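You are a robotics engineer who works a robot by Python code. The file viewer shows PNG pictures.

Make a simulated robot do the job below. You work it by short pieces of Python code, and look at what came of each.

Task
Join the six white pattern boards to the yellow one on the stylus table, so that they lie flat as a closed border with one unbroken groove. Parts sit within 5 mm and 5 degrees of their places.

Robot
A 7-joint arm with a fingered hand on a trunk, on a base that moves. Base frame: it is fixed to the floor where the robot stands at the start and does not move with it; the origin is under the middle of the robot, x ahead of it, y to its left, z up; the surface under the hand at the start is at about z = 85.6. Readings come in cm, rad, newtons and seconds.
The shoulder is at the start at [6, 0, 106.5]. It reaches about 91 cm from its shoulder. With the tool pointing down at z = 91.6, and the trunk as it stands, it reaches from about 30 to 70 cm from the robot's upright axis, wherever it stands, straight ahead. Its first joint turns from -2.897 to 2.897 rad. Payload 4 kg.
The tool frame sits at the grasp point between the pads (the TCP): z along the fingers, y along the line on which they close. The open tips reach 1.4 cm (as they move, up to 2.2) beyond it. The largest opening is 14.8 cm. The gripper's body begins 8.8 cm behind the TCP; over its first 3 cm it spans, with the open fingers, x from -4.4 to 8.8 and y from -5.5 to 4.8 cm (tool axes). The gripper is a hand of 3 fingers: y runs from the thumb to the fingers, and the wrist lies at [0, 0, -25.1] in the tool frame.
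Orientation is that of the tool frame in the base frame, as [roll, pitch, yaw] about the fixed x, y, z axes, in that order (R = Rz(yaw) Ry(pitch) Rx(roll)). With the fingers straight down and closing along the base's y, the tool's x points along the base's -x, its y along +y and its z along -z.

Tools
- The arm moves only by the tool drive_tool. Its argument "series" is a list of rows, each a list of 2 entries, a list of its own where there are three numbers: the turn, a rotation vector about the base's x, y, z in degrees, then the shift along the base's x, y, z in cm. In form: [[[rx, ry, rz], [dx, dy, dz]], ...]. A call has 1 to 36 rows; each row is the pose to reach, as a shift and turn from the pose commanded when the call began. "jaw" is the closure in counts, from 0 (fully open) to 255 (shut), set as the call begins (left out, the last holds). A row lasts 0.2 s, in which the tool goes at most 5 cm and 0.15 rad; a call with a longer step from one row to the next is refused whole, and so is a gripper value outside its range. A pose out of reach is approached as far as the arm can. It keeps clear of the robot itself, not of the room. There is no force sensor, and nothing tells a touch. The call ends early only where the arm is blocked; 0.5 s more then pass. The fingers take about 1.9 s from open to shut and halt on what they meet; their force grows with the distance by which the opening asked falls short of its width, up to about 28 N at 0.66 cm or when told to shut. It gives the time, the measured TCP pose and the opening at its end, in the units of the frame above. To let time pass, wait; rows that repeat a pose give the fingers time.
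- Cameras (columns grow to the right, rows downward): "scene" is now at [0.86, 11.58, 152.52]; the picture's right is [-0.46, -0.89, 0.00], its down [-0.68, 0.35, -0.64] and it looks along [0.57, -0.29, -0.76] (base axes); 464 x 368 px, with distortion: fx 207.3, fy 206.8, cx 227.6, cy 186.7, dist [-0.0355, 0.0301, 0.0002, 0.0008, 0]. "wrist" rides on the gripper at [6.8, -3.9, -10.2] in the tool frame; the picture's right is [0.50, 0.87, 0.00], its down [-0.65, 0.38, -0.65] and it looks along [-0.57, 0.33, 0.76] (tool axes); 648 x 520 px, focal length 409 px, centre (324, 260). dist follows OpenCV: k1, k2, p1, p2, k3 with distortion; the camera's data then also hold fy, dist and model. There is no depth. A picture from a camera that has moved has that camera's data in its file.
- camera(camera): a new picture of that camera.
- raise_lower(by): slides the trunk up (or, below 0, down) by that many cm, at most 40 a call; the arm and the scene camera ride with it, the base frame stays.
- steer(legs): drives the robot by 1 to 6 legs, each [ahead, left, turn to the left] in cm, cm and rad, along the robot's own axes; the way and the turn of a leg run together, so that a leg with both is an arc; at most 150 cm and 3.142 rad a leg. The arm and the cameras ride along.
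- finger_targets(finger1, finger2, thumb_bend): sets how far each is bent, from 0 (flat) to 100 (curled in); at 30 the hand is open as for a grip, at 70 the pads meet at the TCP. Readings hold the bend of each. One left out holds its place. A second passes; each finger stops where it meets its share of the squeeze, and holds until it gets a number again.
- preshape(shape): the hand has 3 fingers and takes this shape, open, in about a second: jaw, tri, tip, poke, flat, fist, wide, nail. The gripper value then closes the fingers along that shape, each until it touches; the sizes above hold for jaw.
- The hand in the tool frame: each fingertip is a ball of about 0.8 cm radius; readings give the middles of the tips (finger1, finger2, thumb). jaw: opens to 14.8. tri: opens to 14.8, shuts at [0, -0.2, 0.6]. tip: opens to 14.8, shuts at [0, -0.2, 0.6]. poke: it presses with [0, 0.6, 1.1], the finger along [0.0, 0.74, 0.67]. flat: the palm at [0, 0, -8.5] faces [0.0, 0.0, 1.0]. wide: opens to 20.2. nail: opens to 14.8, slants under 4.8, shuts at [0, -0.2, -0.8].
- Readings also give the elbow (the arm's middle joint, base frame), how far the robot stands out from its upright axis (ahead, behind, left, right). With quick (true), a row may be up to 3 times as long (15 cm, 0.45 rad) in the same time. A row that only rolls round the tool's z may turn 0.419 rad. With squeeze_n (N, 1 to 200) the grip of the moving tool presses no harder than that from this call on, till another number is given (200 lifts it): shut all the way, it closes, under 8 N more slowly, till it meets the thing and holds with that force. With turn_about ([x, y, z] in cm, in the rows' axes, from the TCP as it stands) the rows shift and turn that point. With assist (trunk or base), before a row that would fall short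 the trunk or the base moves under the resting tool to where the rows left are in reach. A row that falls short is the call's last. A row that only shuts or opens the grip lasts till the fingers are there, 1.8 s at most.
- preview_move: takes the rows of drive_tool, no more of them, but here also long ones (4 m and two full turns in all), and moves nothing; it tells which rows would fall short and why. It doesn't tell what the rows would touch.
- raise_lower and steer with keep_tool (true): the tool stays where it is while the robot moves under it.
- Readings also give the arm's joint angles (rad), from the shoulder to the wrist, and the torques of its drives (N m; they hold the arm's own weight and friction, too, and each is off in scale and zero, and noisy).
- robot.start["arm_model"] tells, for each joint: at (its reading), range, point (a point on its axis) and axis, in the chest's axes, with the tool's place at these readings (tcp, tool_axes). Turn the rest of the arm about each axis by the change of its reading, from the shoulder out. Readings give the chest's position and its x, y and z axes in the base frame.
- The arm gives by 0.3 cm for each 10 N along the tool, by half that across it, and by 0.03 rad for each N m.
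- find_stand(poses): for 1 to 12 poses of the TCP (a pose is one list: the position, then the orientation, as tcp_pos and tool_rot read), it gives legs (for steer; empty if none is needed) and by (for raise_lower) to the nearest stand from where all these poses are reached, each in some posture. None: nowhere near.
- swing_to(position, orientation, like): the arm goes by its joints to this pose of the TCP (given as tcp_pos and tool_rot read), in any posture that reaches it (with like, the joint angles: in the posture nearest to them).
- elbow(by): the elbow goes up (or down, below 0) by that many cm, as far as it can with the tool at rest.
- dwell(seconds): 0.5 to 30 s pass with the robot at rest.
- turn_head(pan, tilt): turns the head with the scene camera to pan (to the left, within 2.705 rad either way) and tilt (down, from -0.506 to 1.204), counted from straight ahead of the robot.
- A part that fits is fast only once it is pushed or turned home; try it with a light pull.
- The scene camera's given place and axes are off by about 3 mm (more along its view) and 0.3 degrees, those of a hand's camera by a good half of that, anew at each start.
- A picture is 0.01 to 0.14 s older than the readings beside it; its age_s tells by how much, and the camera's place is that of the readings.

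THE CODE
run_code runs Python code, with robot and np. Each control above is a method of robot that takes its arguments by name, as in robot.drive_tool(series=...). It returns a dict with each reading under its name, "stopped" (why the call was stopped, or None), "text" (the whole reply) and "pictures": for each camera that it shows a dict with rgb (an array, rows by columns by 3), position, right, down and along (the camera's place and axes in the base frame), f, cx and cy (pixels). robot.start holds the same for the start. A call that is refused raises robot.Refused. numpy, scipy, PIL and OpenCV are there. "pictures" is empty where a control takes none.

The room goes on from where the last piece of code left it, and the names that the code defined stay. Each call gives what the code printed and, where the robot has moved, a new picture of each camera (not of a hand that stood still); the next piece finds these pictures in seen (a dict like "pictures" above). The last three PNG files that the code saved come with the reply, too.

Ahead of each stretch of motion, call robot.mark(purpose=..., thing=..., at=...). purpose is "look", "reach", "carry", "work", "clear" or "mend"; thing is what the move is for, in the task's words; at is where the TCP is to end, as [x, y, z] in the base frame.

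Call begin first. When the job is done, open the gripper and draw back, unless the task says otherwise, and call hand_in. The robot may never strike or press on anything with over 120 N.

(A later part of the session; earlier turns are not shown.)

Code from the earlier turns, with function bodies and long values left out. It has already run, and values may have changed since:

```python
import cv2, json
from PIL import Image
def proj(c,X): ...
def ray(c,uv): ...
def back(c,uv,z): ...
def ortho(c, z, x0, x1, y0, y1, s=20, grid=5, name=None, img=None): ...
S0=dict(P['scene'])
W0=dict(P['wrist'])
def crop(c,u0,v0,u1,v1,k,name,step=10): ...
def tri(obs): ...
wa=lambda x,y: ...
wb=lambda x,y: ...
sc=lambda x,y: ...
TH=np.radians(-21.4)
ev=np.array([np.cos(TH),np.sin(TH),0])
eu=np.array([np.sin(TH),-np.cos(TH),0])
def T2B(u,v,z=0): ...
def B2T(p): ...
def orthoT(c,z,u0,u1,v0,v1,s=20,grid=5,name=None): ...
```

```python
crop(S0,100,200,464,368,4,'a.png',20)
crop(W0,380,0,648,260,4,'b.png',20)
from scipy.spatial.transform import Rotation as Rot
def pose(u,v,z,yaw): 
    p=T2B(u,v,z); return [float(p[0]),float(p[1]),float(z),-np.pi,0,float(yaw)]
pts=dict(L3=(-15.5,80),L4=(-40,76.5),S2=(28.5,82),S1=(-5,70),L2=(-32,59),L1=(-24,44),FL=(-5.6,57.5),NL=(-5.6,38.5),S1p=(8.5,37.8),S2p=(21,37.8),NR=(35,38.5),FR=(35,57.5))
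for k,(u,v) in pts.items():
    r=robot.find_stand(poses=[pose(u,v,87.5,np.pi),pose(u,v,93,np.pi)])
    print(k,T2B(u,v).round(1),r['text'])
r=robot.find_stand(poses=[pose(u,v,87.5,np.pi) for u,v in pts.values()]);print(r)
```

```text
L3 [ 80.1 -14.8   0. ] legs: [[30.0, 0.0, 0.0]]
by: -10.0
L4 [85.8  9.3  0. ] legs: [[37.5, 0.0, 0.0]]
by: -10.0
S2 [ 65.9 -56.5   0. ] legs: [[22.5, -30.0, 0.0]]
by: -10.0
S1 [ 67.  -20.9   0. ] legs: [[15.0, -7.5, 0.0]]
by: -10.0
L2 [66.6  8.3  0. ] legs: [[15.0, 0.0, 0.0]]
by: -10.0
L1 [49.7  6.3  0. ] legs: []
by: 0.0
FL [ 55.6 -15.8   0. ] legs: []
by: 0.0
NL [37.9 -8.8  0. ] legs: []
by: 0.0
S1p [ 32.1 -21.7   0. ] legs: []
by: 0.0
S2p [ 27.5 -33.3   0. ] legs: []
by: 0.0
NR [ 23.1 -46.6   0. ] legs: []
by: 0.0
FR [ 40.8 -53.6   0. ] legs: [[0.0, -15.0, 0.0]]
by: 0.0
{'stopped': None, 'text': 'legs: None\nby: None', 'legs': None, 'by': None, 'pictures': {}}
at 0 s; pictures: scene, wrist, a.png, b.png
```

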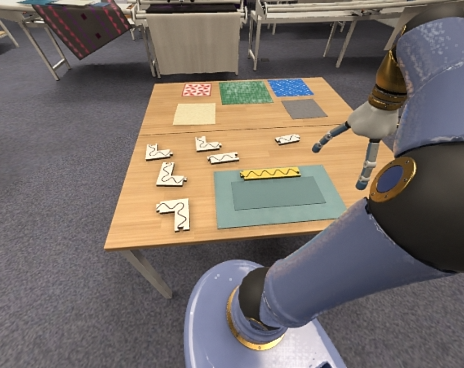

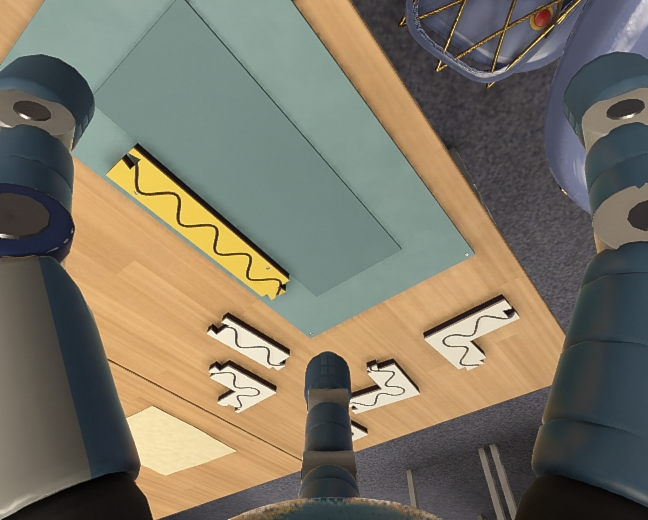

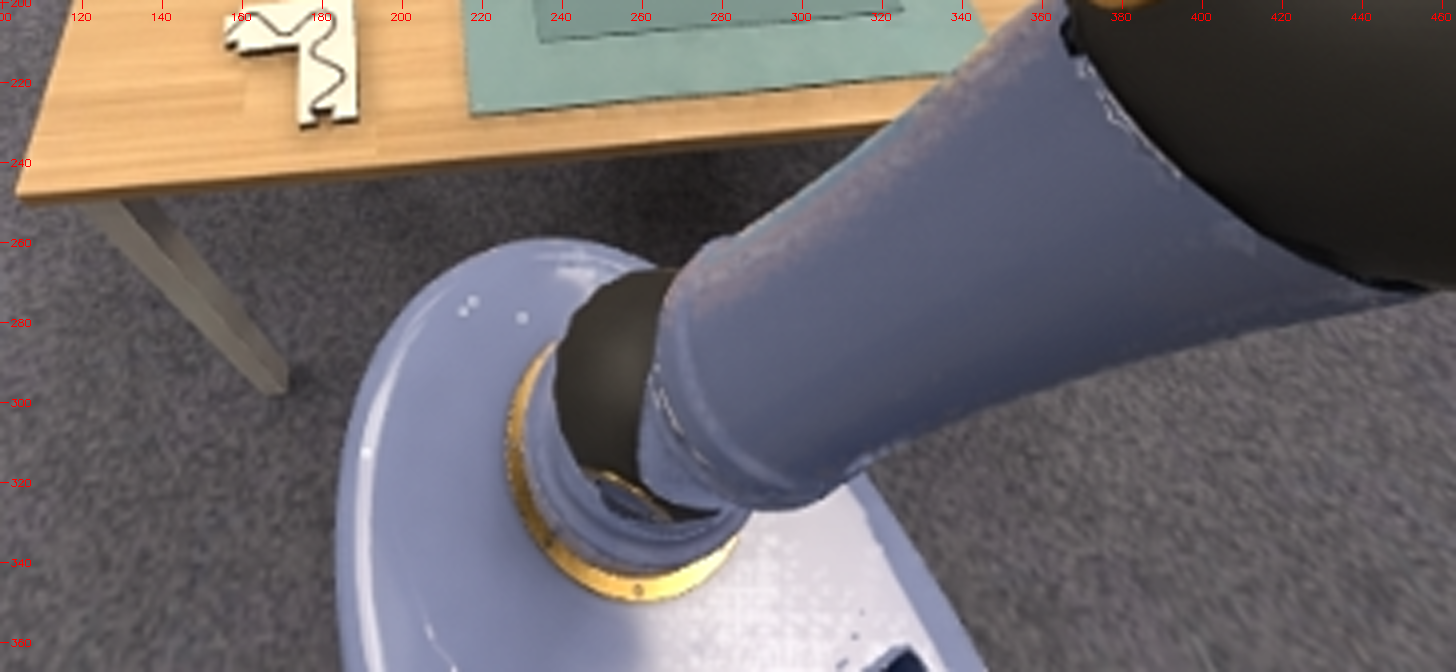

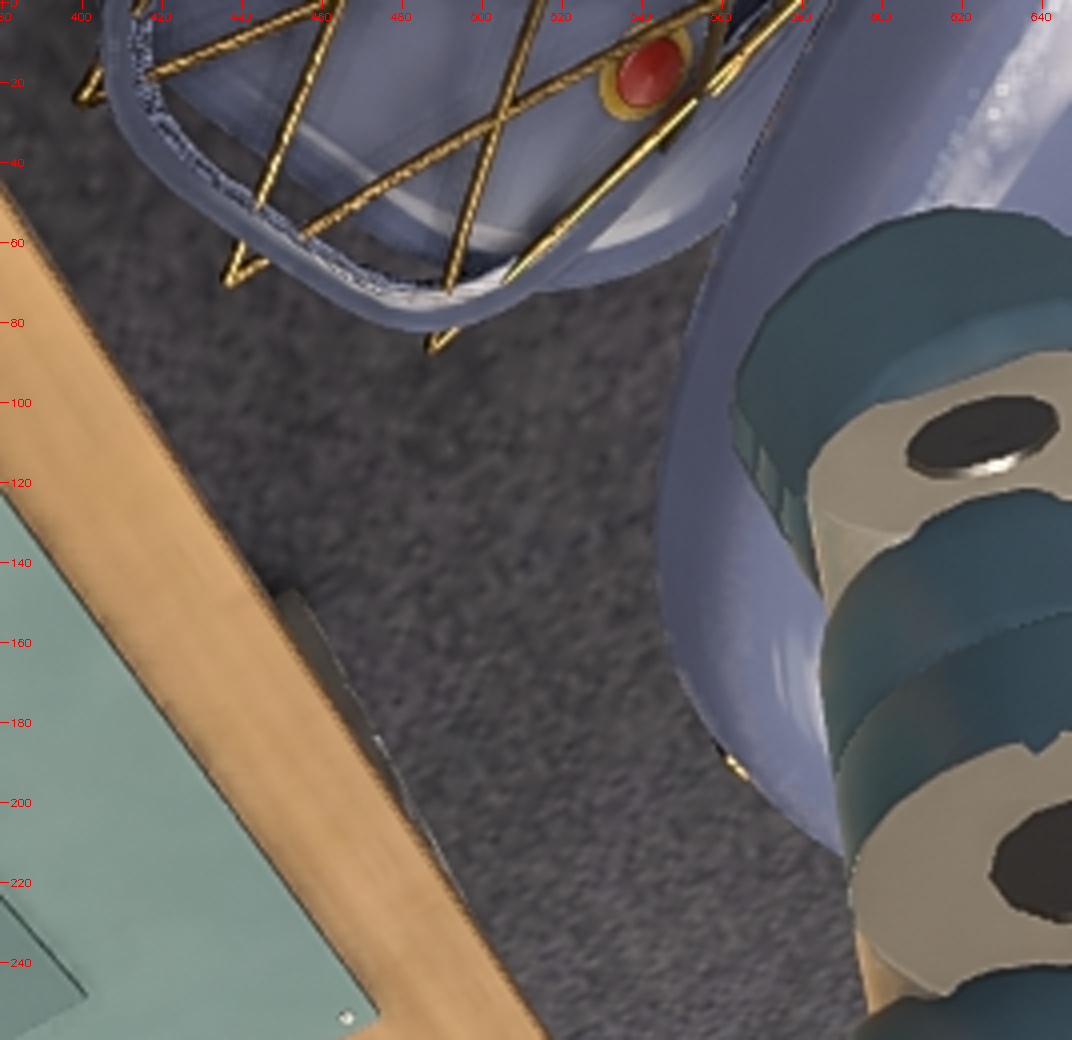

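```python
import pickle,time
from scipy.optimize import least_squares
def Rdown(phi):  # phi: look direction of the wrist camera (finger2) in table frame, deg
    psi=np.radians(phi-90+150)+TH
    return Rot.from_euler('xyz',[np.pi,0,psi])
def phi_of(R):
    d=R.apply([-.8660254,.5,0]); t=B2T(d); return np.degrees(np.arctan2(t[1],t[0]))
def meas(r):
    R=Rot.from_euler('xyz',r['tool_rot']); t=B2T(r['tcp_pos']); return np.array([t[0],t[1],r['tcp_pos'][2],phi_of(R)])
CMD=dict(p=np.array(robot.start['tcp_pos'],float),R=Rot.from_euler('xyz',robot.start['tool_rot']))
CMD['phi']=phi_of(CMD['R'])
LAST=robot.start; LOG=[]; PICS=[]
def cur(): t=B2T(CMD['p']); return np.array([t[0],t[1],CMD['p'][2],CMD['phi']])
def rows_of(path):
    rows=[]
    for u,v,z,phi in path:
        rv=(Rdown(phi)*CMD['R'].inv()).as_rotvec(degrees=True)
        rows.append([[float(x) for x in rv],[float(x) for x in T2B(u,v,z)-CMD['p']]])
    return rows
def path_of(wps,step=3.5,astep=7.5,nmin=1,ease=True,smooth=2):
    W=np.vstack([cur()]+[np.array(w,float) for w in wps])
    d=np.array([max(np.linalg.norm(b[:3]-a[:3])/step,abs(b[3]-a[3])/astep,1e-6) for a,b in zip(W[:-1],W[1:])])
    s=np.r_[0,np.cumsum(d)]; L=s[-1]
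    n=max(nmin,int(np.ceil(L+(2 if ease and L>2 else 0)-1e-6)))
    w=np.ones(n)
    if ease and n>=4: w[0]=w[-1]=.3; w[1]=w[-2]=.7
    t=np.cumsum(w)/w.sum()*L
    Pp=np.stack([np.interp(t,s,W[:,i]) for i in range(4)],1)
    if len(wps)>1:
        for k in range(smooth):
            Q=np.vstack([W[0],Pp]); Pp[:-1]=(Q[:-2]+2*Q[1:-1]+Q[2:])/4
    return Pp
def show(r):
    print('stopped',r['stopped'],'| t',r['clock'],'| meas',meas(r).round(2),'cmd',cur().round(2),'| rot',r['tool_rot'],'| open',r['opening'],r['bend'],'\n tips',r['fingertips'],'\n q',r['joint angles'],'tau',r['joint torques'],'\n elbow',r['elbow'],'chest',r['chest position'],'base',r['robot x, y, heading'],'trunk',r['trunk travel left (down, up)'],'out',r['stands out'])
def run(path,**kw):
    global LAST
    r=robot.drive_tool(series=rows_of(path),**kw)
    u,v,z,phi=path[-1]; CMD.update(p=T2B(u,v,z),R=Rdown(phi),phi=phi)
    LAST=r; LOG.append((cur(),{k:v for k,v in r.items() if k!='pictures'})); show(r)
    if r['stopped']: print(r['text'])
    return r
def go(wps,step=3.5,astep=7.5,nmin=1,ease=True,smooth=2,**kw): return run(path_of(wps,step,astep,nmin,ease,smooth),**kw)
def snap(cam='wrist',n=3):
    rs=[robot.camera(camera=cam) for i in range(n)]
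    c=dict(rs[-1]['pictures'][cam]); c['rgb']=np.mean([r['pictures'][cam]['rgb'].astype(float) for r in rs],0).round().astype(np.uint8)
    c['read']={k:v for k,v in LAST.items() if k not in('pictures','text')}; c['cmd']=cur(); c['cam']=cam
    PICS.append(c); print('pic',len(PICS)-1,cam); return c
def mark(purpose,thing,u,v,z): robot.mark(purpose=purpose,thing=thing,at=[round(float(x),1) for x in T2B(u,v,z)])
W0['read']={k:v for k,v in robot.start.items() if k not in('pictures','text')};W0['cam']='wrist';S0['cam']='scene';PICS+= [W0,S0]
print(cur())
pp=[(-10,46,110,90),(-32,59,100,39),(-32,59,87.5,39),(-32,59,98,39),(0,52,100,-50),(35,57.5,95,-135),(35,57.5,88,-135)]
print(robot.preview_move(series=rows_of(pp))['text'])
print(back(S0,[(355,110),(322,78),(156,83)],85.2).round(1),B2T(back(S0,[(355,110),(322,78),(156,83)],85.2)).round(1))
for z in (84,87,90,93): print(z,back(S0,[(226,312),(259,349),(285,333),(236,259),(184,330),(185,367),(345,365),(315,318)],z)[:,:2].round(1).tolist())
for z in (78,82,86): print(z,back(W0,[(586,0),(562,54),(548,100),(544,140),(549,170),(565,194),(590,213)],z)[:,:2].round(1).tolist())
```

```text
[ 23.37848452  31.91029554 117.44       141.43391478]
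would fall short: row 5, 6, 7 (row 5: joint 6, 7 at its end (1 is at the shoulder); short by 6.2 cm and 0.89 rad; another posture of the arm reaches the last pose; with assist the robot looks for a place from which the rows are in reach)
fingertips at the last pose, as now bent (base frame): [[36.0, -60.2, 87.4], [37.6, -46.1, 87.4], [49.0, -54.5, 87.4]]
[[  71.2 -114.    85.2]
 [ 116.5 -129.9   85.2]
 [ 166.5  -12.9   85.2]] [[ 80.2 107.9]
 [ 78.4 155.9]
 [-48.7 159.7]]
84 [[10.4, 7.2], [-1.0, 3.3], [-1.3, -4.8], [22.8, -2.8], [11.8, 19.5], [4.5, 21.8], [-13.3, -14.2], [-2.4, -14.5]]
87 [[10.0, 7.4], [-0.9, 3.7], [-1.2, -4.1], [21.8, -2.1], [11.3, 19.1], [4.3, 21.3], [-12.6, -13.1], [-2.3, -13.4]]
90 [[9.6, 7.6], [-0.9, 4.1], [-1.2, -3.4], [20.8, -1.5], [10.9, 18.8], [4.1, 20.9], [-12.0, -12.0], [-2.1, -12.3]]
93 [[9.2, 7.8], [-0.8, 4.4], [-1.1, -2.7], [19.9, -0.9], [10.4, 18.4], [4.0, 20.4], [-11.4, -10.8], [-2.0, -11.1]]
78 [[7.3, -10.2], [12.0, -8.1], [16.3, -5.3], [20.0, -1.7], [22.6, 2.3], [24.1, 7.3], [24.4, 13.2]]
82 [[7.9, -12.4], [12.2, -10.4], [16.2, -7.9], [19.6, -4.5], [22.0, -0.8], [23.3, 3.7], [23.6, 9.1]]
86 [[8.5, -14.5], [12.4, -12.8], [16.0, -10.4], [19.2, -7.4], [21.3, -4.0], [22.5, 0.2], [22.8, 5.0]]
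at 0 s; pictures: scene, wrist
```

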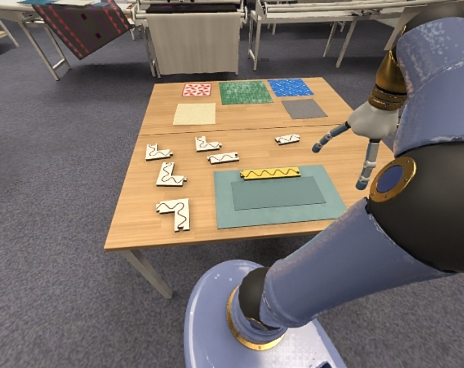

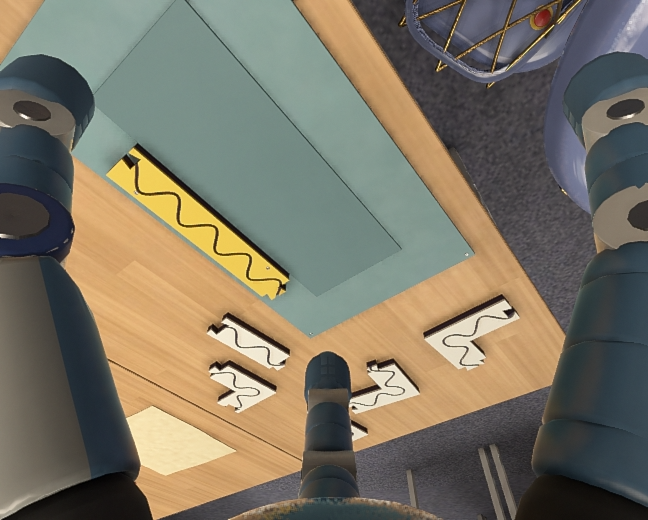

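```python
AM=robot.start['arm_model']; q0=np.array(AM['at']); RNG=np.array(AM['range'])
def fk(q):
    R=np.eye(3); t=np.zeros(3); pts_=[]
    for i in range(7):
        p=np.array(AM['point'][i]); a=np.array(AM['axis'][i]); a=a/np.linalg.norm(a)
        pts_.append(R@p+t)
        Ri=Rot.from_rotvec(a*(q[i]-q0[i])).as_matrix()
        t=t+R@(p-Ri@p); R=R@Ri
    return R@np.array(AM['tcp'])+t, R@np.array(AM['tool_axes']).T, pts_
def ik(w,qs,chest=(0,0.06,106.46),head=0,q3=None):
    Rh=Rot.from_euler('z',head)
    p=Rh.inv().apply(T2B(w[0],w[1],w[2])-np.array(chest)); Rt=Rh.inv()*Rdown(w[3])
    def f(q):
        a,b,_=fk(q); e=np.r_[a-p,30*(Rot.from_matrix(b)*Rt.inv()).as_rotvec(),0.01*(q-qs)]
        return e if q3 is None else np.r_[e,5*(q[2]-q3)]
    s=least_squares(f,qs); return s.x,np.linalg.norm(s.fun[:6])
q=q0.copy()
for w in path_of(pp,step=8,astep=20,smooth=0,ease=False):
    q,e=ik(w,q); print(w.round(0),q.round(2),round(e,2),fk(q)[2][3].round(0))
for n in (4,):
    print(robot.preview_move(series=rows_of(pp[:n]))['text'])
for ph in (20,0,-20,-40): print(ph,robot.preview_move(series=rows_of(pp[:4]+[(0,52,95,ph)]))['text'])
```

```text
[ 16.  35. 116. 130.] [-0.53 -0.21 -1.26  1.71 -0.2   1.5  -2.09] 0.0 [ 3. -6. 33.]
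[  9.  38. 114. 119.] [-0.54 -0.15 -1.13  1.77 -0.14  1.44 -1.75] 0.0 [ 5. -5. 34.]
[  2.  41. 113. 108.] [-0.6  -0.03 -1.07  1.77 -0.03  1.38 -1.46] 0.0 [ 8. -2. 34.]
[ -5.  44. 111.  98.] [-0.64  0.13 -1.03  1.72  0.12  1.35 -1.22] 0.0 [13.  1. 33.]
[-12.  47. 109.  85.] [-0.64  0.32 -0.99  1.61  0.28  1.35 -0.98] 0.0 [18.  5. 31.]
[-18.  51. 106.  71.] [-0.61  0.53 -0.95  1.46  0.44  1.37 -0.7 ] 0.0 [23.  8. 28.]
[-25.  55. 103.  56.] [-0.56  0.74 -0.91  1.22  0.57  1.43 -0.37] 0.0 [28. 10. 23.]
[-31.  58. 100.  41.] [-0.46  0.97 -0.87  0.85  0.68  1.54  0.02] 0.0 [33. 10. 17.]
[-32.  59.  93.  39.] [-0.48  1.05 -0.85  0.93  0.72  1.41  0.04] 0.0 [34. 12. 15.]
[-32.  59.  90.  39.] [-0.49  1.09 -0.83  0.98  0.74  1.33  0.02] 0.0 [35. 12. 13.]
[-32.  59.  97.  39.] [-0.45  1.02 -0.86  0.84  0.71  1.5   0.07] 0.0 [34. 11. 15.]
[-25.  58.  98.  21.] [-0.52  0.9  -0.96  1.15  0.71  1.42  0.2 ] 0.0 [32. 11. 19.]
[-18.  56.  99.   1.] [-0.55  0.83 -1.07  1.37  0.72  1.36  0.35] 0.0 [30. 11. 22.]
[-11.  54.  99. -19.] [-0.54  0.79 -1.18  1.52  0.74  1.34  0.51] 0.0 [29. 10. 23.]
[ -4.  53. 100. -39.] [-0.49  0.78 -1.28  1.62  0.76  1.34  0.66] 0.0 [29.  8. 23.]
[  3.  53. 100. -58.] [-0.35  0.81 -1.33  1.63  0.81  1.36  0.81] 0.0 [31.  5. 23.]
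[ 11.  54.  98. -77.] [-0.13  0.9  -1.32  1.53  0.88  1.4   0.98] 0.0 [33. -0. 20.]
[ 19.  55.  97. -95.] [ 0.11  1.   -1.3   1.36  0.95  1.46  1.21] 0.0 [34. -7. 17.]
[  26.   56.   96. -114.] [ 0.36  1.11 -1.27  1.11  1.03  1.53  1.51] 0.0 [ 33. -14.  14.]
[  34.   57.   95. -133.] [ 0.67  1.23 -1.23  0.67  1.1   1.64  1.92] 0.0 [ 29. -23.  10.]
[  35.   58.   88. -135.] [ 0.66  1.33 -1.2   0.73  1.14  1.52  1.92] 0.0 [ 30. -23.   7.]
every row is in reach
fingertips at the last pose, as now bent (base frame): [[72.2, 14.3, 97.4], [69.2, 0.4, 97.4], [58.7, 10.0, 97.4]]
20 every row is in reach
fingertips at the last pose, as now bent (base frame): [[55.7, -15.1, 94.4], [48.3, -27.2, 94.4], [41.5, -14.7, 94.4]]
0 every row is in reach
fingertips at the last pose, as now bent (base frame): [[56.6, -17.8, 94.4], [45.5, -26.6, 94.4], [43.4, -12.6, 94.4]]
-20 every row is in reach
fingertips at the last pose, as now bent (base frame): [[56.5, -20.6, 94.4], [43.1, -25.1, 94.4], [45.9, -11.2, 94.4]]
-40 would fall short: row 5 (row 5: joint 6, 7 at its end (1 is at the shoulder); short by 7.0 cm and 1.065 rad; another posture of the arm reaches the last pose; with assist the robot looks for a place from which the rows are in reach)
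fingertips at the last pose, as now bent (base frame): [[55.5, -23.3, 94.4], [41.3, -22.9, 94.4], [48.7, -10.8, 94.4]]
at 0 s; pictures: scene, wrist
```

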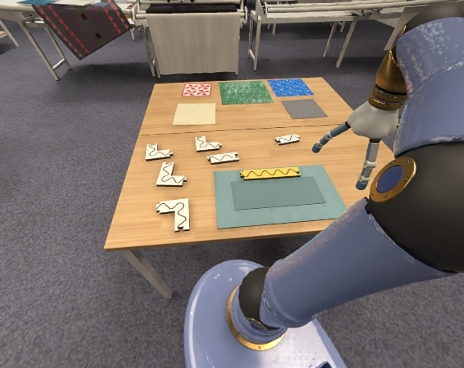

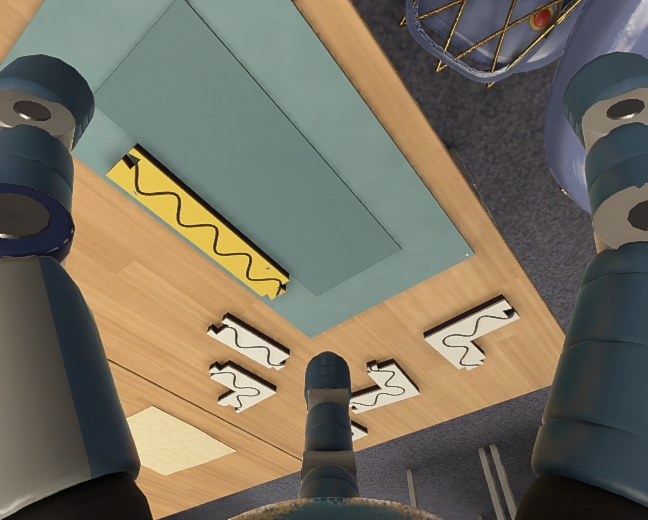

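```python
def rows_of(path):
    rows=[]
    for u,v,z,phi in path:
        rv=(Rdown(phi)*CMD['R'].inv()).as_rotvec(degrees=True)
        d=phi-CMD['phi']
        if abs(d)>170: rv=np.array([0,0,d])
        rows.append([[float(x) for x in rv],[float(x) for x in T2B(u,v,z)-CMD['p']]])
    return rows
t=robot.preview_move(series=rows_of(pp))['text']; print(t)
if t.startswith('every'):
    mark('reach','white corner board',-32,59,87.5)
    r=go([(-15,50,107,100)],step=4,astep=7.5)
    W1=snap(); S1=snap('scene')
    orthoT(W1,86.3,-48,42,45,95,s=19,name='w.png')
```

```text
every row is in reach
fingertips at the last pose, as now bent (base frame): [[36.0, -60.2, 87.4], [37.6, -46.1, 87.4], [49.0, -54.5, 87.4]]
stopped None | t 3.1 | meas [-14.98  50.15 106.96  99.83] cmd [-15.  50. 107. 100.] | rot [-3.134, -0.004, 2.416] | open 14.79 [30.0, 30.0, 30.0] 
 tips [[7.09, 4.11, 0.58], [-7.1, 4.09, 0.63], [-0.03, -8.19, 0.63]] 
 q [-0.586, 0.478, -0.962, 1.504, 0.393, 1.37, -1.251] tau [-0.16, -14.47, -2.05, -6.66, 0.02, 0.01, -0.03] 
 elbow [21.92, 7.01, 135.52] chest [-0.01, 0.06, 106.42] base [0.43, 0.36, 0.002] trunk [-50.0, 9.0] out [61.3, 28.5, 30.5, 26.1]
pic 2 wrist
pic 3 scene
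at 3 s; pictures: scene, wrist, w.png
```

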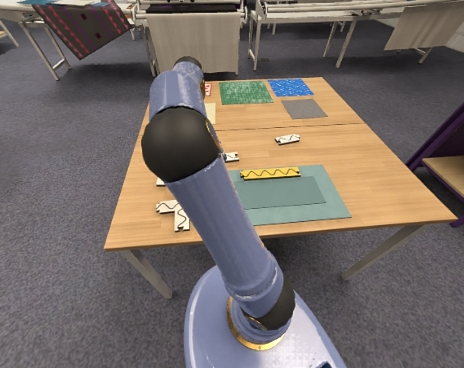

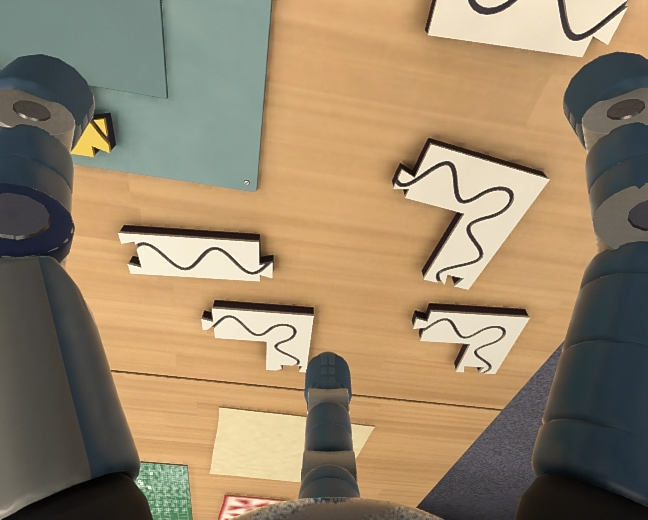

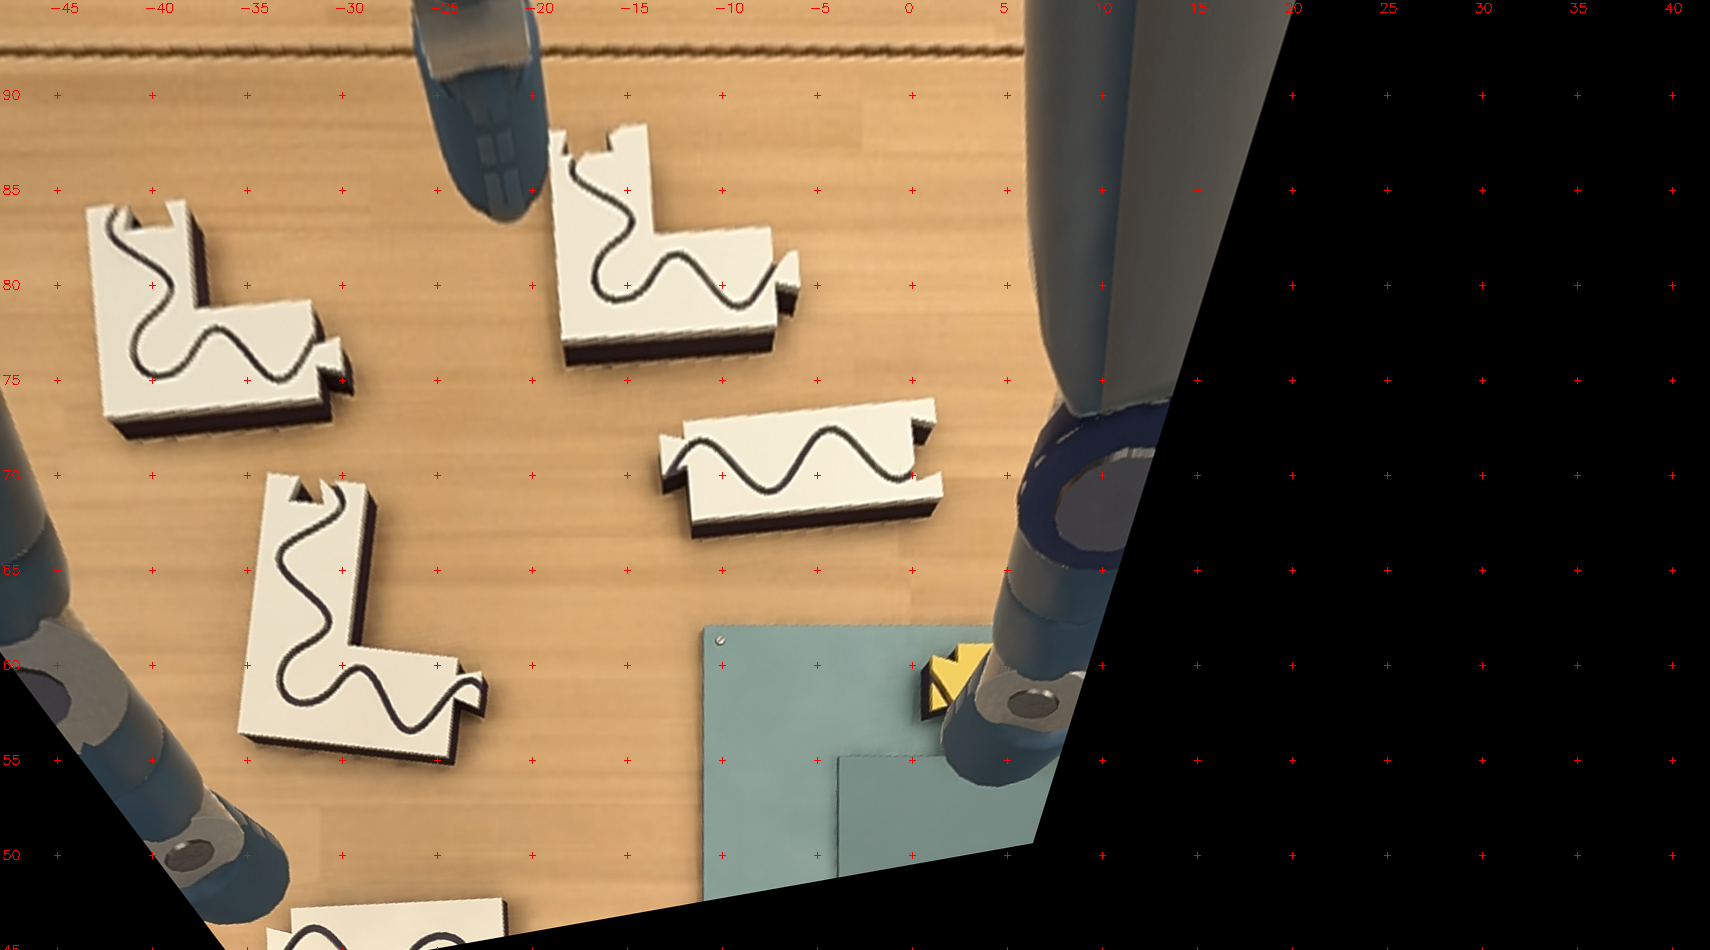

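```python
r=go([(-32,59.2,96,38.5)],step=3.5,astep=7.5,jaw=90)
W2=snap()
orthoT(W2,86.3,-42,5,50,92,s=30,name='w.png');
```

```text
stopped None | t 5.8 | meas [-32.16  59.43  95.93  38.58] cmd [-32.   59.2  96.   38.5] | rot [-3.138, 0.003, 1.347] | open 9.63 [44.0, 44.0, 44.0] 
 tips [[4.78, 2.78, 0.56], [-4.79, 2.71, 0.57], [0.01, -5.54, 0.7]] 
 q [-0.478, 1.084, -0.969, 0.831, 0.813, 1.518, 0.047] tau [-0.64, -24.16, -2.62, -5.13, 0.09, 0.09, -0.01] 
 elbow [34.77, 11.66, 120.21] chest [0.07, 0.0, 106.39] base [0.43, 0.36, 0.002] trunk [-50.0, 9.0] out [73.1, 28.5, 30.5, 26.1]
pic 4 wrist
at 6 s; pictures: scene, wrist, w.png
```

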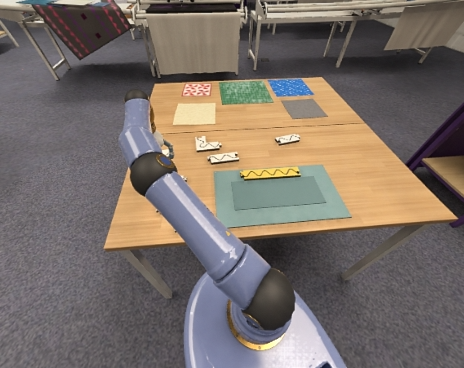

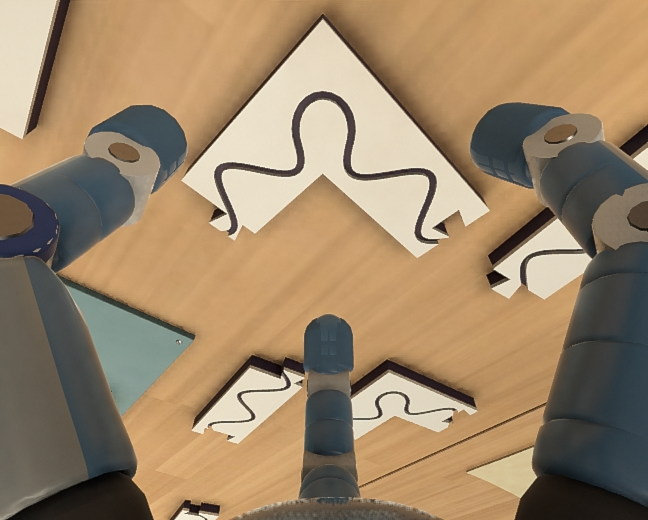

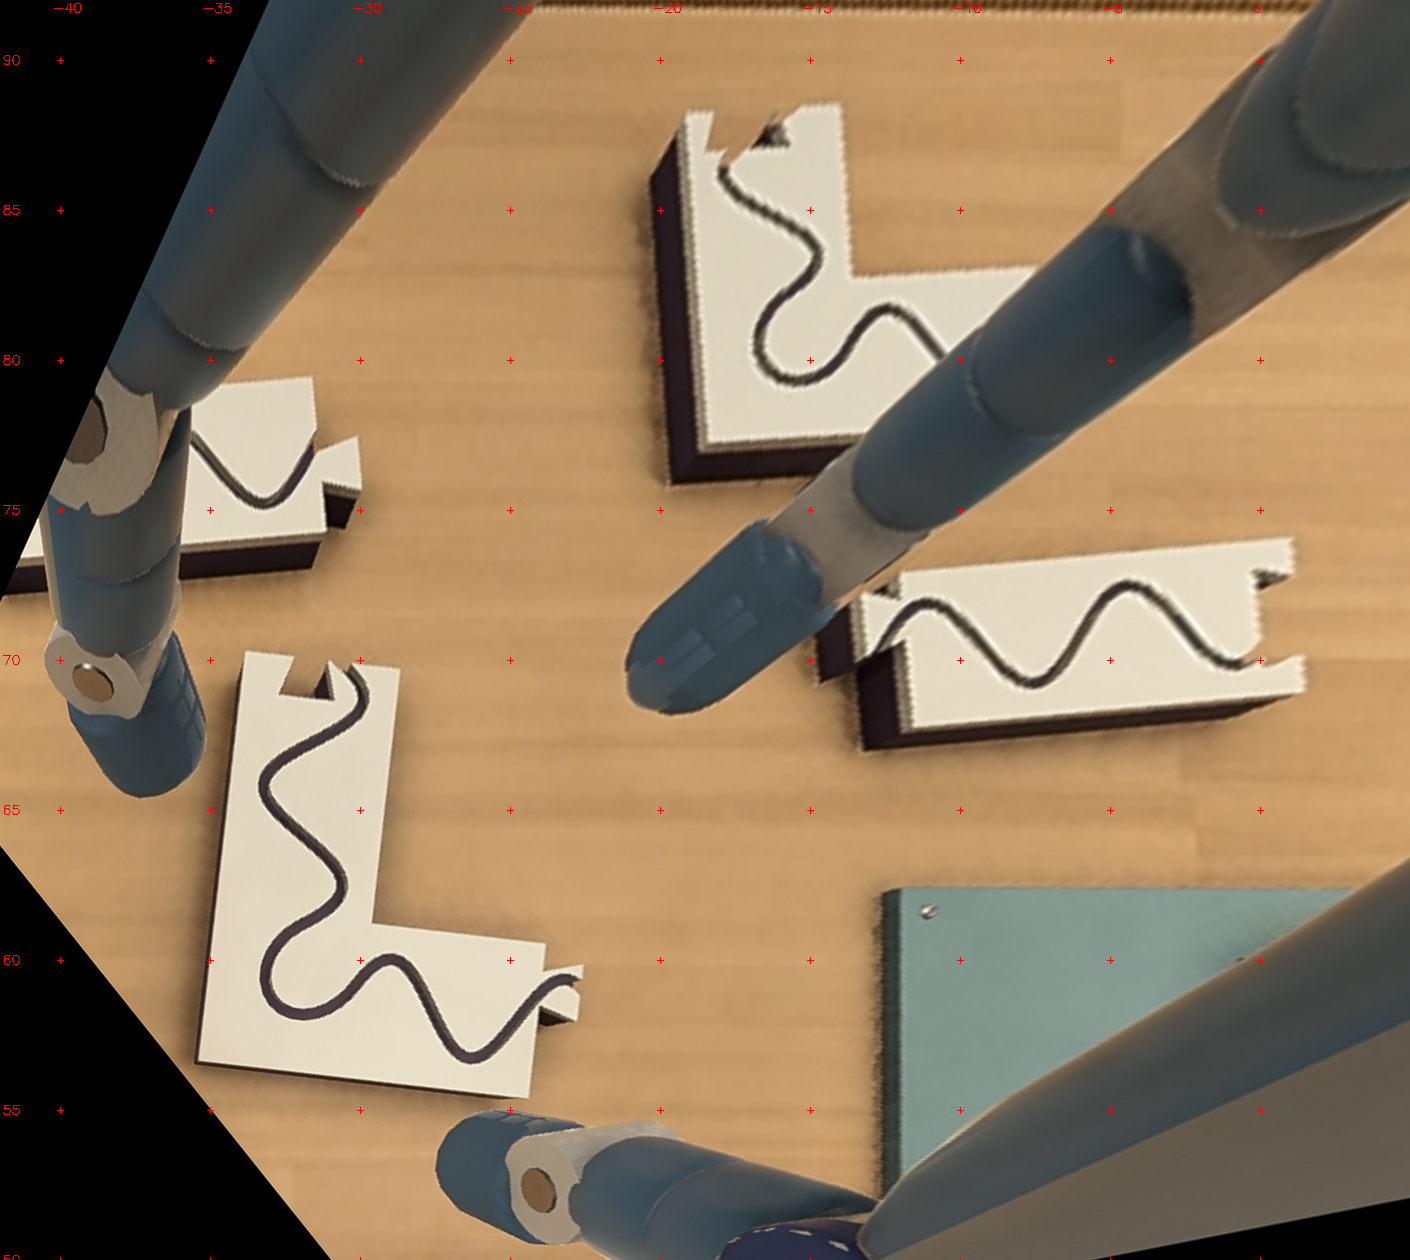

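```python
from scipy.ndimage import map_coordinates, gaussian_filter1d
V={}; PR={}
def par(n,v,s): V[n]=float(v); PR[n]=(float(v),s)
for i in range(3): par(f'ct{i}',0,.2); par(f'cr{i}',0,.2)
par('zW',86.3,1);par('zY',86.6,1);par('zM',85.4,1);par('zI',85.5,1);par('w',5.2,.3);par('d',1.33,.2);par('nd',1.35,.2);par('fl',.7,.2);par('bias',0,.2)
ORDER=['Y','L3','L1','S1','S2','L4','L2']
ini=dict(Y=(26.8,60.8,180,25.1,0,2.0,2.9,3.65,1.9),L3=(-18.5,77.2,4,11.3,11.1,3.1,2.1,2.0,2.9),L1=(-21.5,47.6,182.5,11.1,13.7,2.6,3.2,3.1,2.2),
 S1=(1.2,74.1,185.5,13.2,0,1.8,2.4,2.6,3.3),S2=(23,78,12,11.9,0,3.1,2.8,1.8,2.5),L4=(-42.6,73.1,5,11.3,11.1,2.2,1.8,3.1,2.9),L2=(-35.4,56.5,-6.3,11.1,13.7,3.6,1.8,2.2,1.9))
for k,(u,v,th,a,b,tc,te,nc,ne) in ini.items():
    par(k+'@0.u',u,2);par(k+'@0.v',v,2);par(k+'@0.t',th,5);par(k+'.a',a,.5);par(k+'.b',b,.5);par(k+'.tc',tc,.3);par(k+'.te',te,.3);par(k+'.nc',nc,.3);par(k+'.ne',ne,.3)
for k,x in dict(M=(-10.8,33.5,0,50.5,28.5),I=(-3.7,40.6,0,36.2,14.4)).items():
    par(k+'@0.u',x[0],2);par(k+'@0.v',x[1],2);par(k+'@0.t',x[2],3);par(k+'.a',x[3],1);par(k+'.b',x[4],1)
def poly(k,V=V):
    a=V[k+'.a'];b=V[k+'.b']
    if k in 'MI': return np.array([(0,0),(a,0),(a,b),(0,b)])
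    w=V['w'];d=V['d'];nd=V['nd'];fl=V['fl'];tc=V[k+'.tc'];te=V[k+'.te']/2;nc=V[k+'.nc'];ne=V[k+'.ne']/2;tn=te-fl/2;nn=ne-fl/2
    P=[(0,0),(a,0),(a,tc-tn),(a+d,tc-te),(a+d,tc+te),(a,tc+tn),(a,w)]
    if k[0]=='L': P+=[(w,w),(w,b),(nc+nn,b),(nc+ne,b-nd),(nc-ne,b-nd),(nc-nn,b),(0,b)]
    else: P+=[(0,w),(0,nc+nn),(nd,nc+ne),(nd,nc-ne),(0,nc-nn)]
    return np.array(P)
def R2(t): t=np.radians(t); return np.array([[np.cos(t),-np.sin(t)],[np.sin(t),np.cos(t)]])
def camc(i,V=V):
    c=PICS[i]; A=np.stack([c['right'],c['down'],c['along']],1); U,_,Vt=np.linalg.svd(A); A=U@Vt
    g=lambda n:np.array([V.get(f'{n}{j}',0) for j in range(3)])
    p=c['position']+A@g('ct')+g(f'p{i}t'); A=Rot.from_rotvec(g(f'p{i}r'),degrees=True).as_matrix()@A@Rot.from_rotvec(g('cr'),degrees=True).as_matrix()
    d=dict(c); d.update(position=p,right=A[:,0],down=A[:,1],along=A[:,2],cx=c['cx']-.5,cy=c['cy']-.5); return d
def world(s,V=V,P=None):
    k,st=s.split('@'); P=poly(k,V) if P is None else np.asarray(P,float)
    Q=P@R2(V[s+'.t']).T+[V[s+'.u'],V[s+'.v']]
    if s+'.z' in V: z=V[s+'.z']+(P-[3,3])@np.radians([V[s+'.ax'],V[s+'.ay']])
    else: z=np.full(len(P),V[{'M':'zM','I':'zI','Y':'zY'}.get(k,'zW' if st=='0' else 'zY')])
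    X=T2B(Q[:,0],Q[:,1]); X[:,2]=z; return X
OBS={}; SKIP={}
def edges(i,s,rad=4,thr=14):
    c=camc(i); k=s.split('@')[0]; X=world(s); U=proj(c,X); im=c['rgb'].astype(float)
    ch=im[...,0] if k=='Y' else (im[...,1]-im[...,0]*.8 if k=='M' else (-im[...,1] if k=='I' else im[...,2]))
    out=[]; n=len(X); ts=np.arange(-rad-3,rad+3.01,.25)
    for e in range(n):
        if e in SKIP.get((i,s),()): continue
        A,B=U[e],U[(e+1)%n]
        if A[0]==-1e4 or B[0]==-1e4: continue
        L=np.linalg.norm(B-A)
        if L<6: continue
        t=(B-A)/L; nrm=np.array([t[1],-t[0]])
        dX=X[(e+1)%n]-X[e]; o=np.cross(dX,[0,0,1]); o/=np.linalg.norm(o); m=(X[e]+X[(e+1)%n])/2
        if (proj(c,m+.1*o)-proj(c,m))@nrm<0: nrm=-nrm
        for a in np.arange(2.5,L-2.4,1.5 if L<40 else 3):
            p=A+a*t
            if not(8<p[0]<640 and 8<p[1]<512): continue
            S=p+ts[:,None]*nrm
            pr=np.mean([map_coordinates(ch,[S[:,1]+o_*t[1],S[:,0]+o_*t[0]],order=1,mode='nearest') for o_ in(-.7,0,.7)],0)
            g=-gaussian_filter1d(pr,2.2,order=1)*4
            th=thr if k not in 'MI' else 4
            js=[j for j in range(12,len(ts)-12) if g[j]>th and g[j]>=g[j-1] and g[j]>g[j+1]]
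            for j in js:
                q=S[j]-2*nrm; col=im[int(round(np.clip(q[1],0,519))),int(round(np.clip(q[0],0,647)))]
                if k=='Y': ok=col[0]>190 and col[2]<135 and col[1]>165
                elif k in 'MI': ok=col[1]>col[0]+5 and col[1]>95 and col[1]>col[2]
                else: ok=col[2]>165 and col[0]>185
                if ok:
                    dj=.5*(g[j-1]-g[j+1])/(g[j-1]-2*g[j]+g[j+1]); out.append((e,*(p+(ts[j]+dj*.25)*nrm),*nrm)); break
    OBS[(i,s)]=np.array(out).reshape(-1,5)
def resid1(i,s,V,c=None):
    o=OBS[(i,s)]; U=proj(c or camc(i,V),world(s,V)); e=o[:,0].astype(int); A=U[e];B=U[(e+1)%len(U)]
    t=B-A; t/=np.linalg.norm(t,axis=1)[:,None]; n=np.stack([t[:,1],-t[:,0]],1); n*=np.sign((n*o[:,3:]).sum(1))[:,None]
    return ((o[:,1:3]-A)*n).sum(1)-V['bias']
EXTRA=[]
def solve(keys,free,sig=.5,verbose=True):
    keys=[k for k in keys if len(OBS[k])]; free=list(free)
    def f(x):
        W=dict(V); W.update(zip(free,x)); cs={i:camc(i,W) for i in {k[0] for k in keys}}
        r=np.concatenate([resid1(i,s,W,cs[i]) for i,s in keys]); r=np.sign(r)*np.sqrt(np.log1p((r/.4)**2))*.4/sig
        return np.r_[r,[(W[n]-PR[n][0])/PR[n][1] for n in free],[g(W) for g in EXTRA]]
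    s=least_squares(f,[V[n] for n in free],method='lm',max_nfev=25*len(free)); V.update(zip(free,map(float,s.x)))
    sd=np.sqrt(np.diag(np.linalg.inv(s.jac.T@s.jac)))
    if verbose:
        print(' '.join(f'{i}:{s_}:{len(OBS[(i,s_)])}/{np.median(abs(resid1(i,s_,V))):.2f}' for i,s_ in keys))
    return dict(zip(free,sd))
def addpic(i,st=.05,sr=.1):
    for j in range(3): par(f'p{i}t{j}',0,st); par(f'p{i}r{j}',0,sr)
def overlay(i,ss,name,k=2.5,box=(0,0,648,520),pts=True):
    c=camc(i); u0,v0,u1,v1=box; im=cv2.resize(c['rgb'][v0:v1,u0:u1],None,fx=k,fy=k,interpolation=cv2.INTER_CUBIC)
    f=lambda U:((U-[u0,v0]+.5)*k-.5)
    for s in ss:
        U=proj(c,world(s))
        if (U[:,0]>-9e3).all(): cv2.polylines(im,[(f(U)*16).astype(np.int32)],True,(255,0,0),1,cv2.LINE_AA,4)
        if pts:
            for o in OBS.get((i,s),[]): cv2.circle(im,tuple(f(o[1:3]).round().astype(int).tolist()),1,(0,80,255),-1)
    Image.fromarray(im).save(name)
KEYS=[(0,s+'@0') for s in('Y','L1','L2','L3','S1','M','I')]+[(2,s+'@0') for s in('Y','L1','L2','L3','L4','S1','M','I')]+[(4,s+'@0') for s in('L1','L2','L3','L4','S1','M')]
for i in(0,2,4): addpic(i)
t0=time.time()
for rad in(5,3,2):
    for k in KEYS: edges(*k,rad=rad)
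    sd=solve(KEYS,[n for n in V if not n.startswith('S2')])
print(time.time()-t0)
print(' '.join(f'{n}={V[n]:.2f}({sd[n]:.2f})' for n in sd))
for i in (0,2,4): overlay(i,[s for j,s in KEYS if j==i],f'o{i}.png')
```

```text
0:Y@0:184/0.07 0:L1@0:102/0.14 0:L2@0:84/0.14 0:L3@0:76/0.15 0:S1@0:69/0.10 0:M@0:282/0.05 0:I@0:200/0.05 2:Y@0:28/0.10 2:L1@0:91/0.09 2:L2@0:212/0.08 2:L3@0:131/0.15 2:L4@0:137/0.13 2:S1@0:153/0.13 2:M@0:62/0.08 2:I@0:24/0.12 4:L1@0:2/0.17 4:L2@0:358/0.05 4:L3@0:107/0.08 4:L4@0:103/0.07 4:S1@0:122/0.07 4:M@0:44/0.05
0:Y@0:180/0.04 0:L1@0:103/0.10 0:L2@0:80/0.11 0:L3@0:82/0.14 0:S1@0:73/0.10 0:M@0:279/0.07 0:I@0:201/0.05 2:Y@0:42/0.13 2:L1@0:94/0.09 2:L2@0:214/0.07 2:L3@0:131/0.14 2:L4@0:136/0.12 2:S1@0:155/0.12 2:M@0:122/0.07 2:I@0:47/0.16 4:L1@0:48/0.09 4:L2@0:358/0.05 4:L3@0:104/0.09 4:L4@0:104/0.06 4:S1@0:129/0.07 4:M@0:79/0.05
0:Y@0:179/0.05 0:L1@0:100/0.10 0:L2@0:80/0.11 0:L3@0:82/0.14 0:S1@0:73/0.10 0:M@0:279/0.07 0:I@0:201/0.05 2:Y@0:41/0.14 2:L1@0:94/0.09 2:L2@0:213/0.07 2:L3@0:129/0.13 2:L4@0:133/0.12 2:S1@0:154/0.12 2:M@0:122/0.07 2:I@0:45/0.12 4:L1@0:49/0.08 4:L2@0:353/0.05 4:L3@0:104/0.09 4:L4@0:102/0.07 4:S1@0:129/0.07 4:M@0:79/0.04
20.76177954673767
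ct0=-0.10(0.09) cr0=-0.15(0.06) ct1=-0.17(0.14) cr1=-0.15(0.09) ct2=-0.12(0.16) cr2=0.18(0.10) zW=86.29(0.19) zY=86.95(0.20) zM=85.45(0.20) zI=85.71(0.20) w=5.23(0.01) d=1.32(0.01) nd=1.32(0.01) fl=0.79(0.03) bias=0.15(0.03) Y@0.u=27.21(0.07) Y@0.v=60.48(0.08) Y@0.t=179.71(0.13) Y.a=24.95(0.05) Y.b=0.00(0.50) Y.tc=2.00(0.02) Y.te=2.82(0.03) Y.nc=3.70(0.02) Y.ne=1.98(0.04) L3@0.u=-18.24(0.07) L3@0.v=77.21(0.07) L3@0.t=3.62(0.17) L3.a=11.41(0.03) L3.b=11.08(0.03) L3.tc=2.91(0.04) L3.te=1.99(0.07) L3.nc=2.01(0.03) L3.ne=2.92(0.06) L1@0.u=-21.52(0.08) L1@0.v=47.70(0.09) L1@0.t=182.59(0.14) L1.a=11.13(0.03) L1.b=13.78(0.04) L1.tc=2.60(0.06) L1.te=3.29(0.11) L1.nc=3.15(0.06) L1.ne=2.37(0.11) S1@0.u=1.37(0.05) S1@0.v=74.00(0.06) S1@0.t=185.06(0.15) S1.a=13.27(0.03) S1.b=0.00(0.50) S1.tc=1.61(0.03) S1.te=2.12(0.05) S1.nc=2.61(0.02) S1.ne=3.42(0.04) L4@0.u=-42.45(0.12) L4@0.v=73.24(0.11) L4@0.t=4.86(0.16) L4.a=11.41(0.04) L4.b=11.09(0.05) L4.tc=2.21(0.02) L4.te=1.81(0.03) L4.nc=3.20(0.05) L4.ne=2.77(0.10) L2@0.u=-35.43(0.10) L2@0.v=56.49(0.10) L2@0.t=-6.73(0.13) L2.a=11.11(0.03) L2.b=13.81(0.03) L2.tc=3.72(0.01) L2.te=1.91(0.02) L2.nc=2.22(0.01) L2.ne=1.92(0.02) M@0.u=-10.88(0.09) M@0.v=33.63(0.09) M@0.t=-0.30(0.12) M.a=50.95(0.10) M.b=28.94(0.06) I@0.u=-3.72(0.08) I@0.v=40.68(0.08) I@0.t=-0.30(0.12) I.a=36.68(0.07) I.b=14.71(0.03) p0t0=-0.00(0.05) p0r0=0.00(0.06) p0t1=-0.02(0.05) p0r1=-0.03(0.06) p0t2=-0.05(0.04) p0r2=-0.07(0.06) p2t0=0.01(0.04) p2r0=0.00(0.06) p2t1=0.02(0.04) p2r1=-0.01(0.06) p2t2=0.01(0.03) p2r2=-0.03(0.06) p4t0=-0.01(0.05) p4r0=-0.01(0.06) p4t1=0.01(0.05) p4r1=-0.01(0.06) p4t2=0.04(0.04) p4r2=0.04(0.06)
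at 6 s; pictures: o0.png, o2.png, o4.png
```

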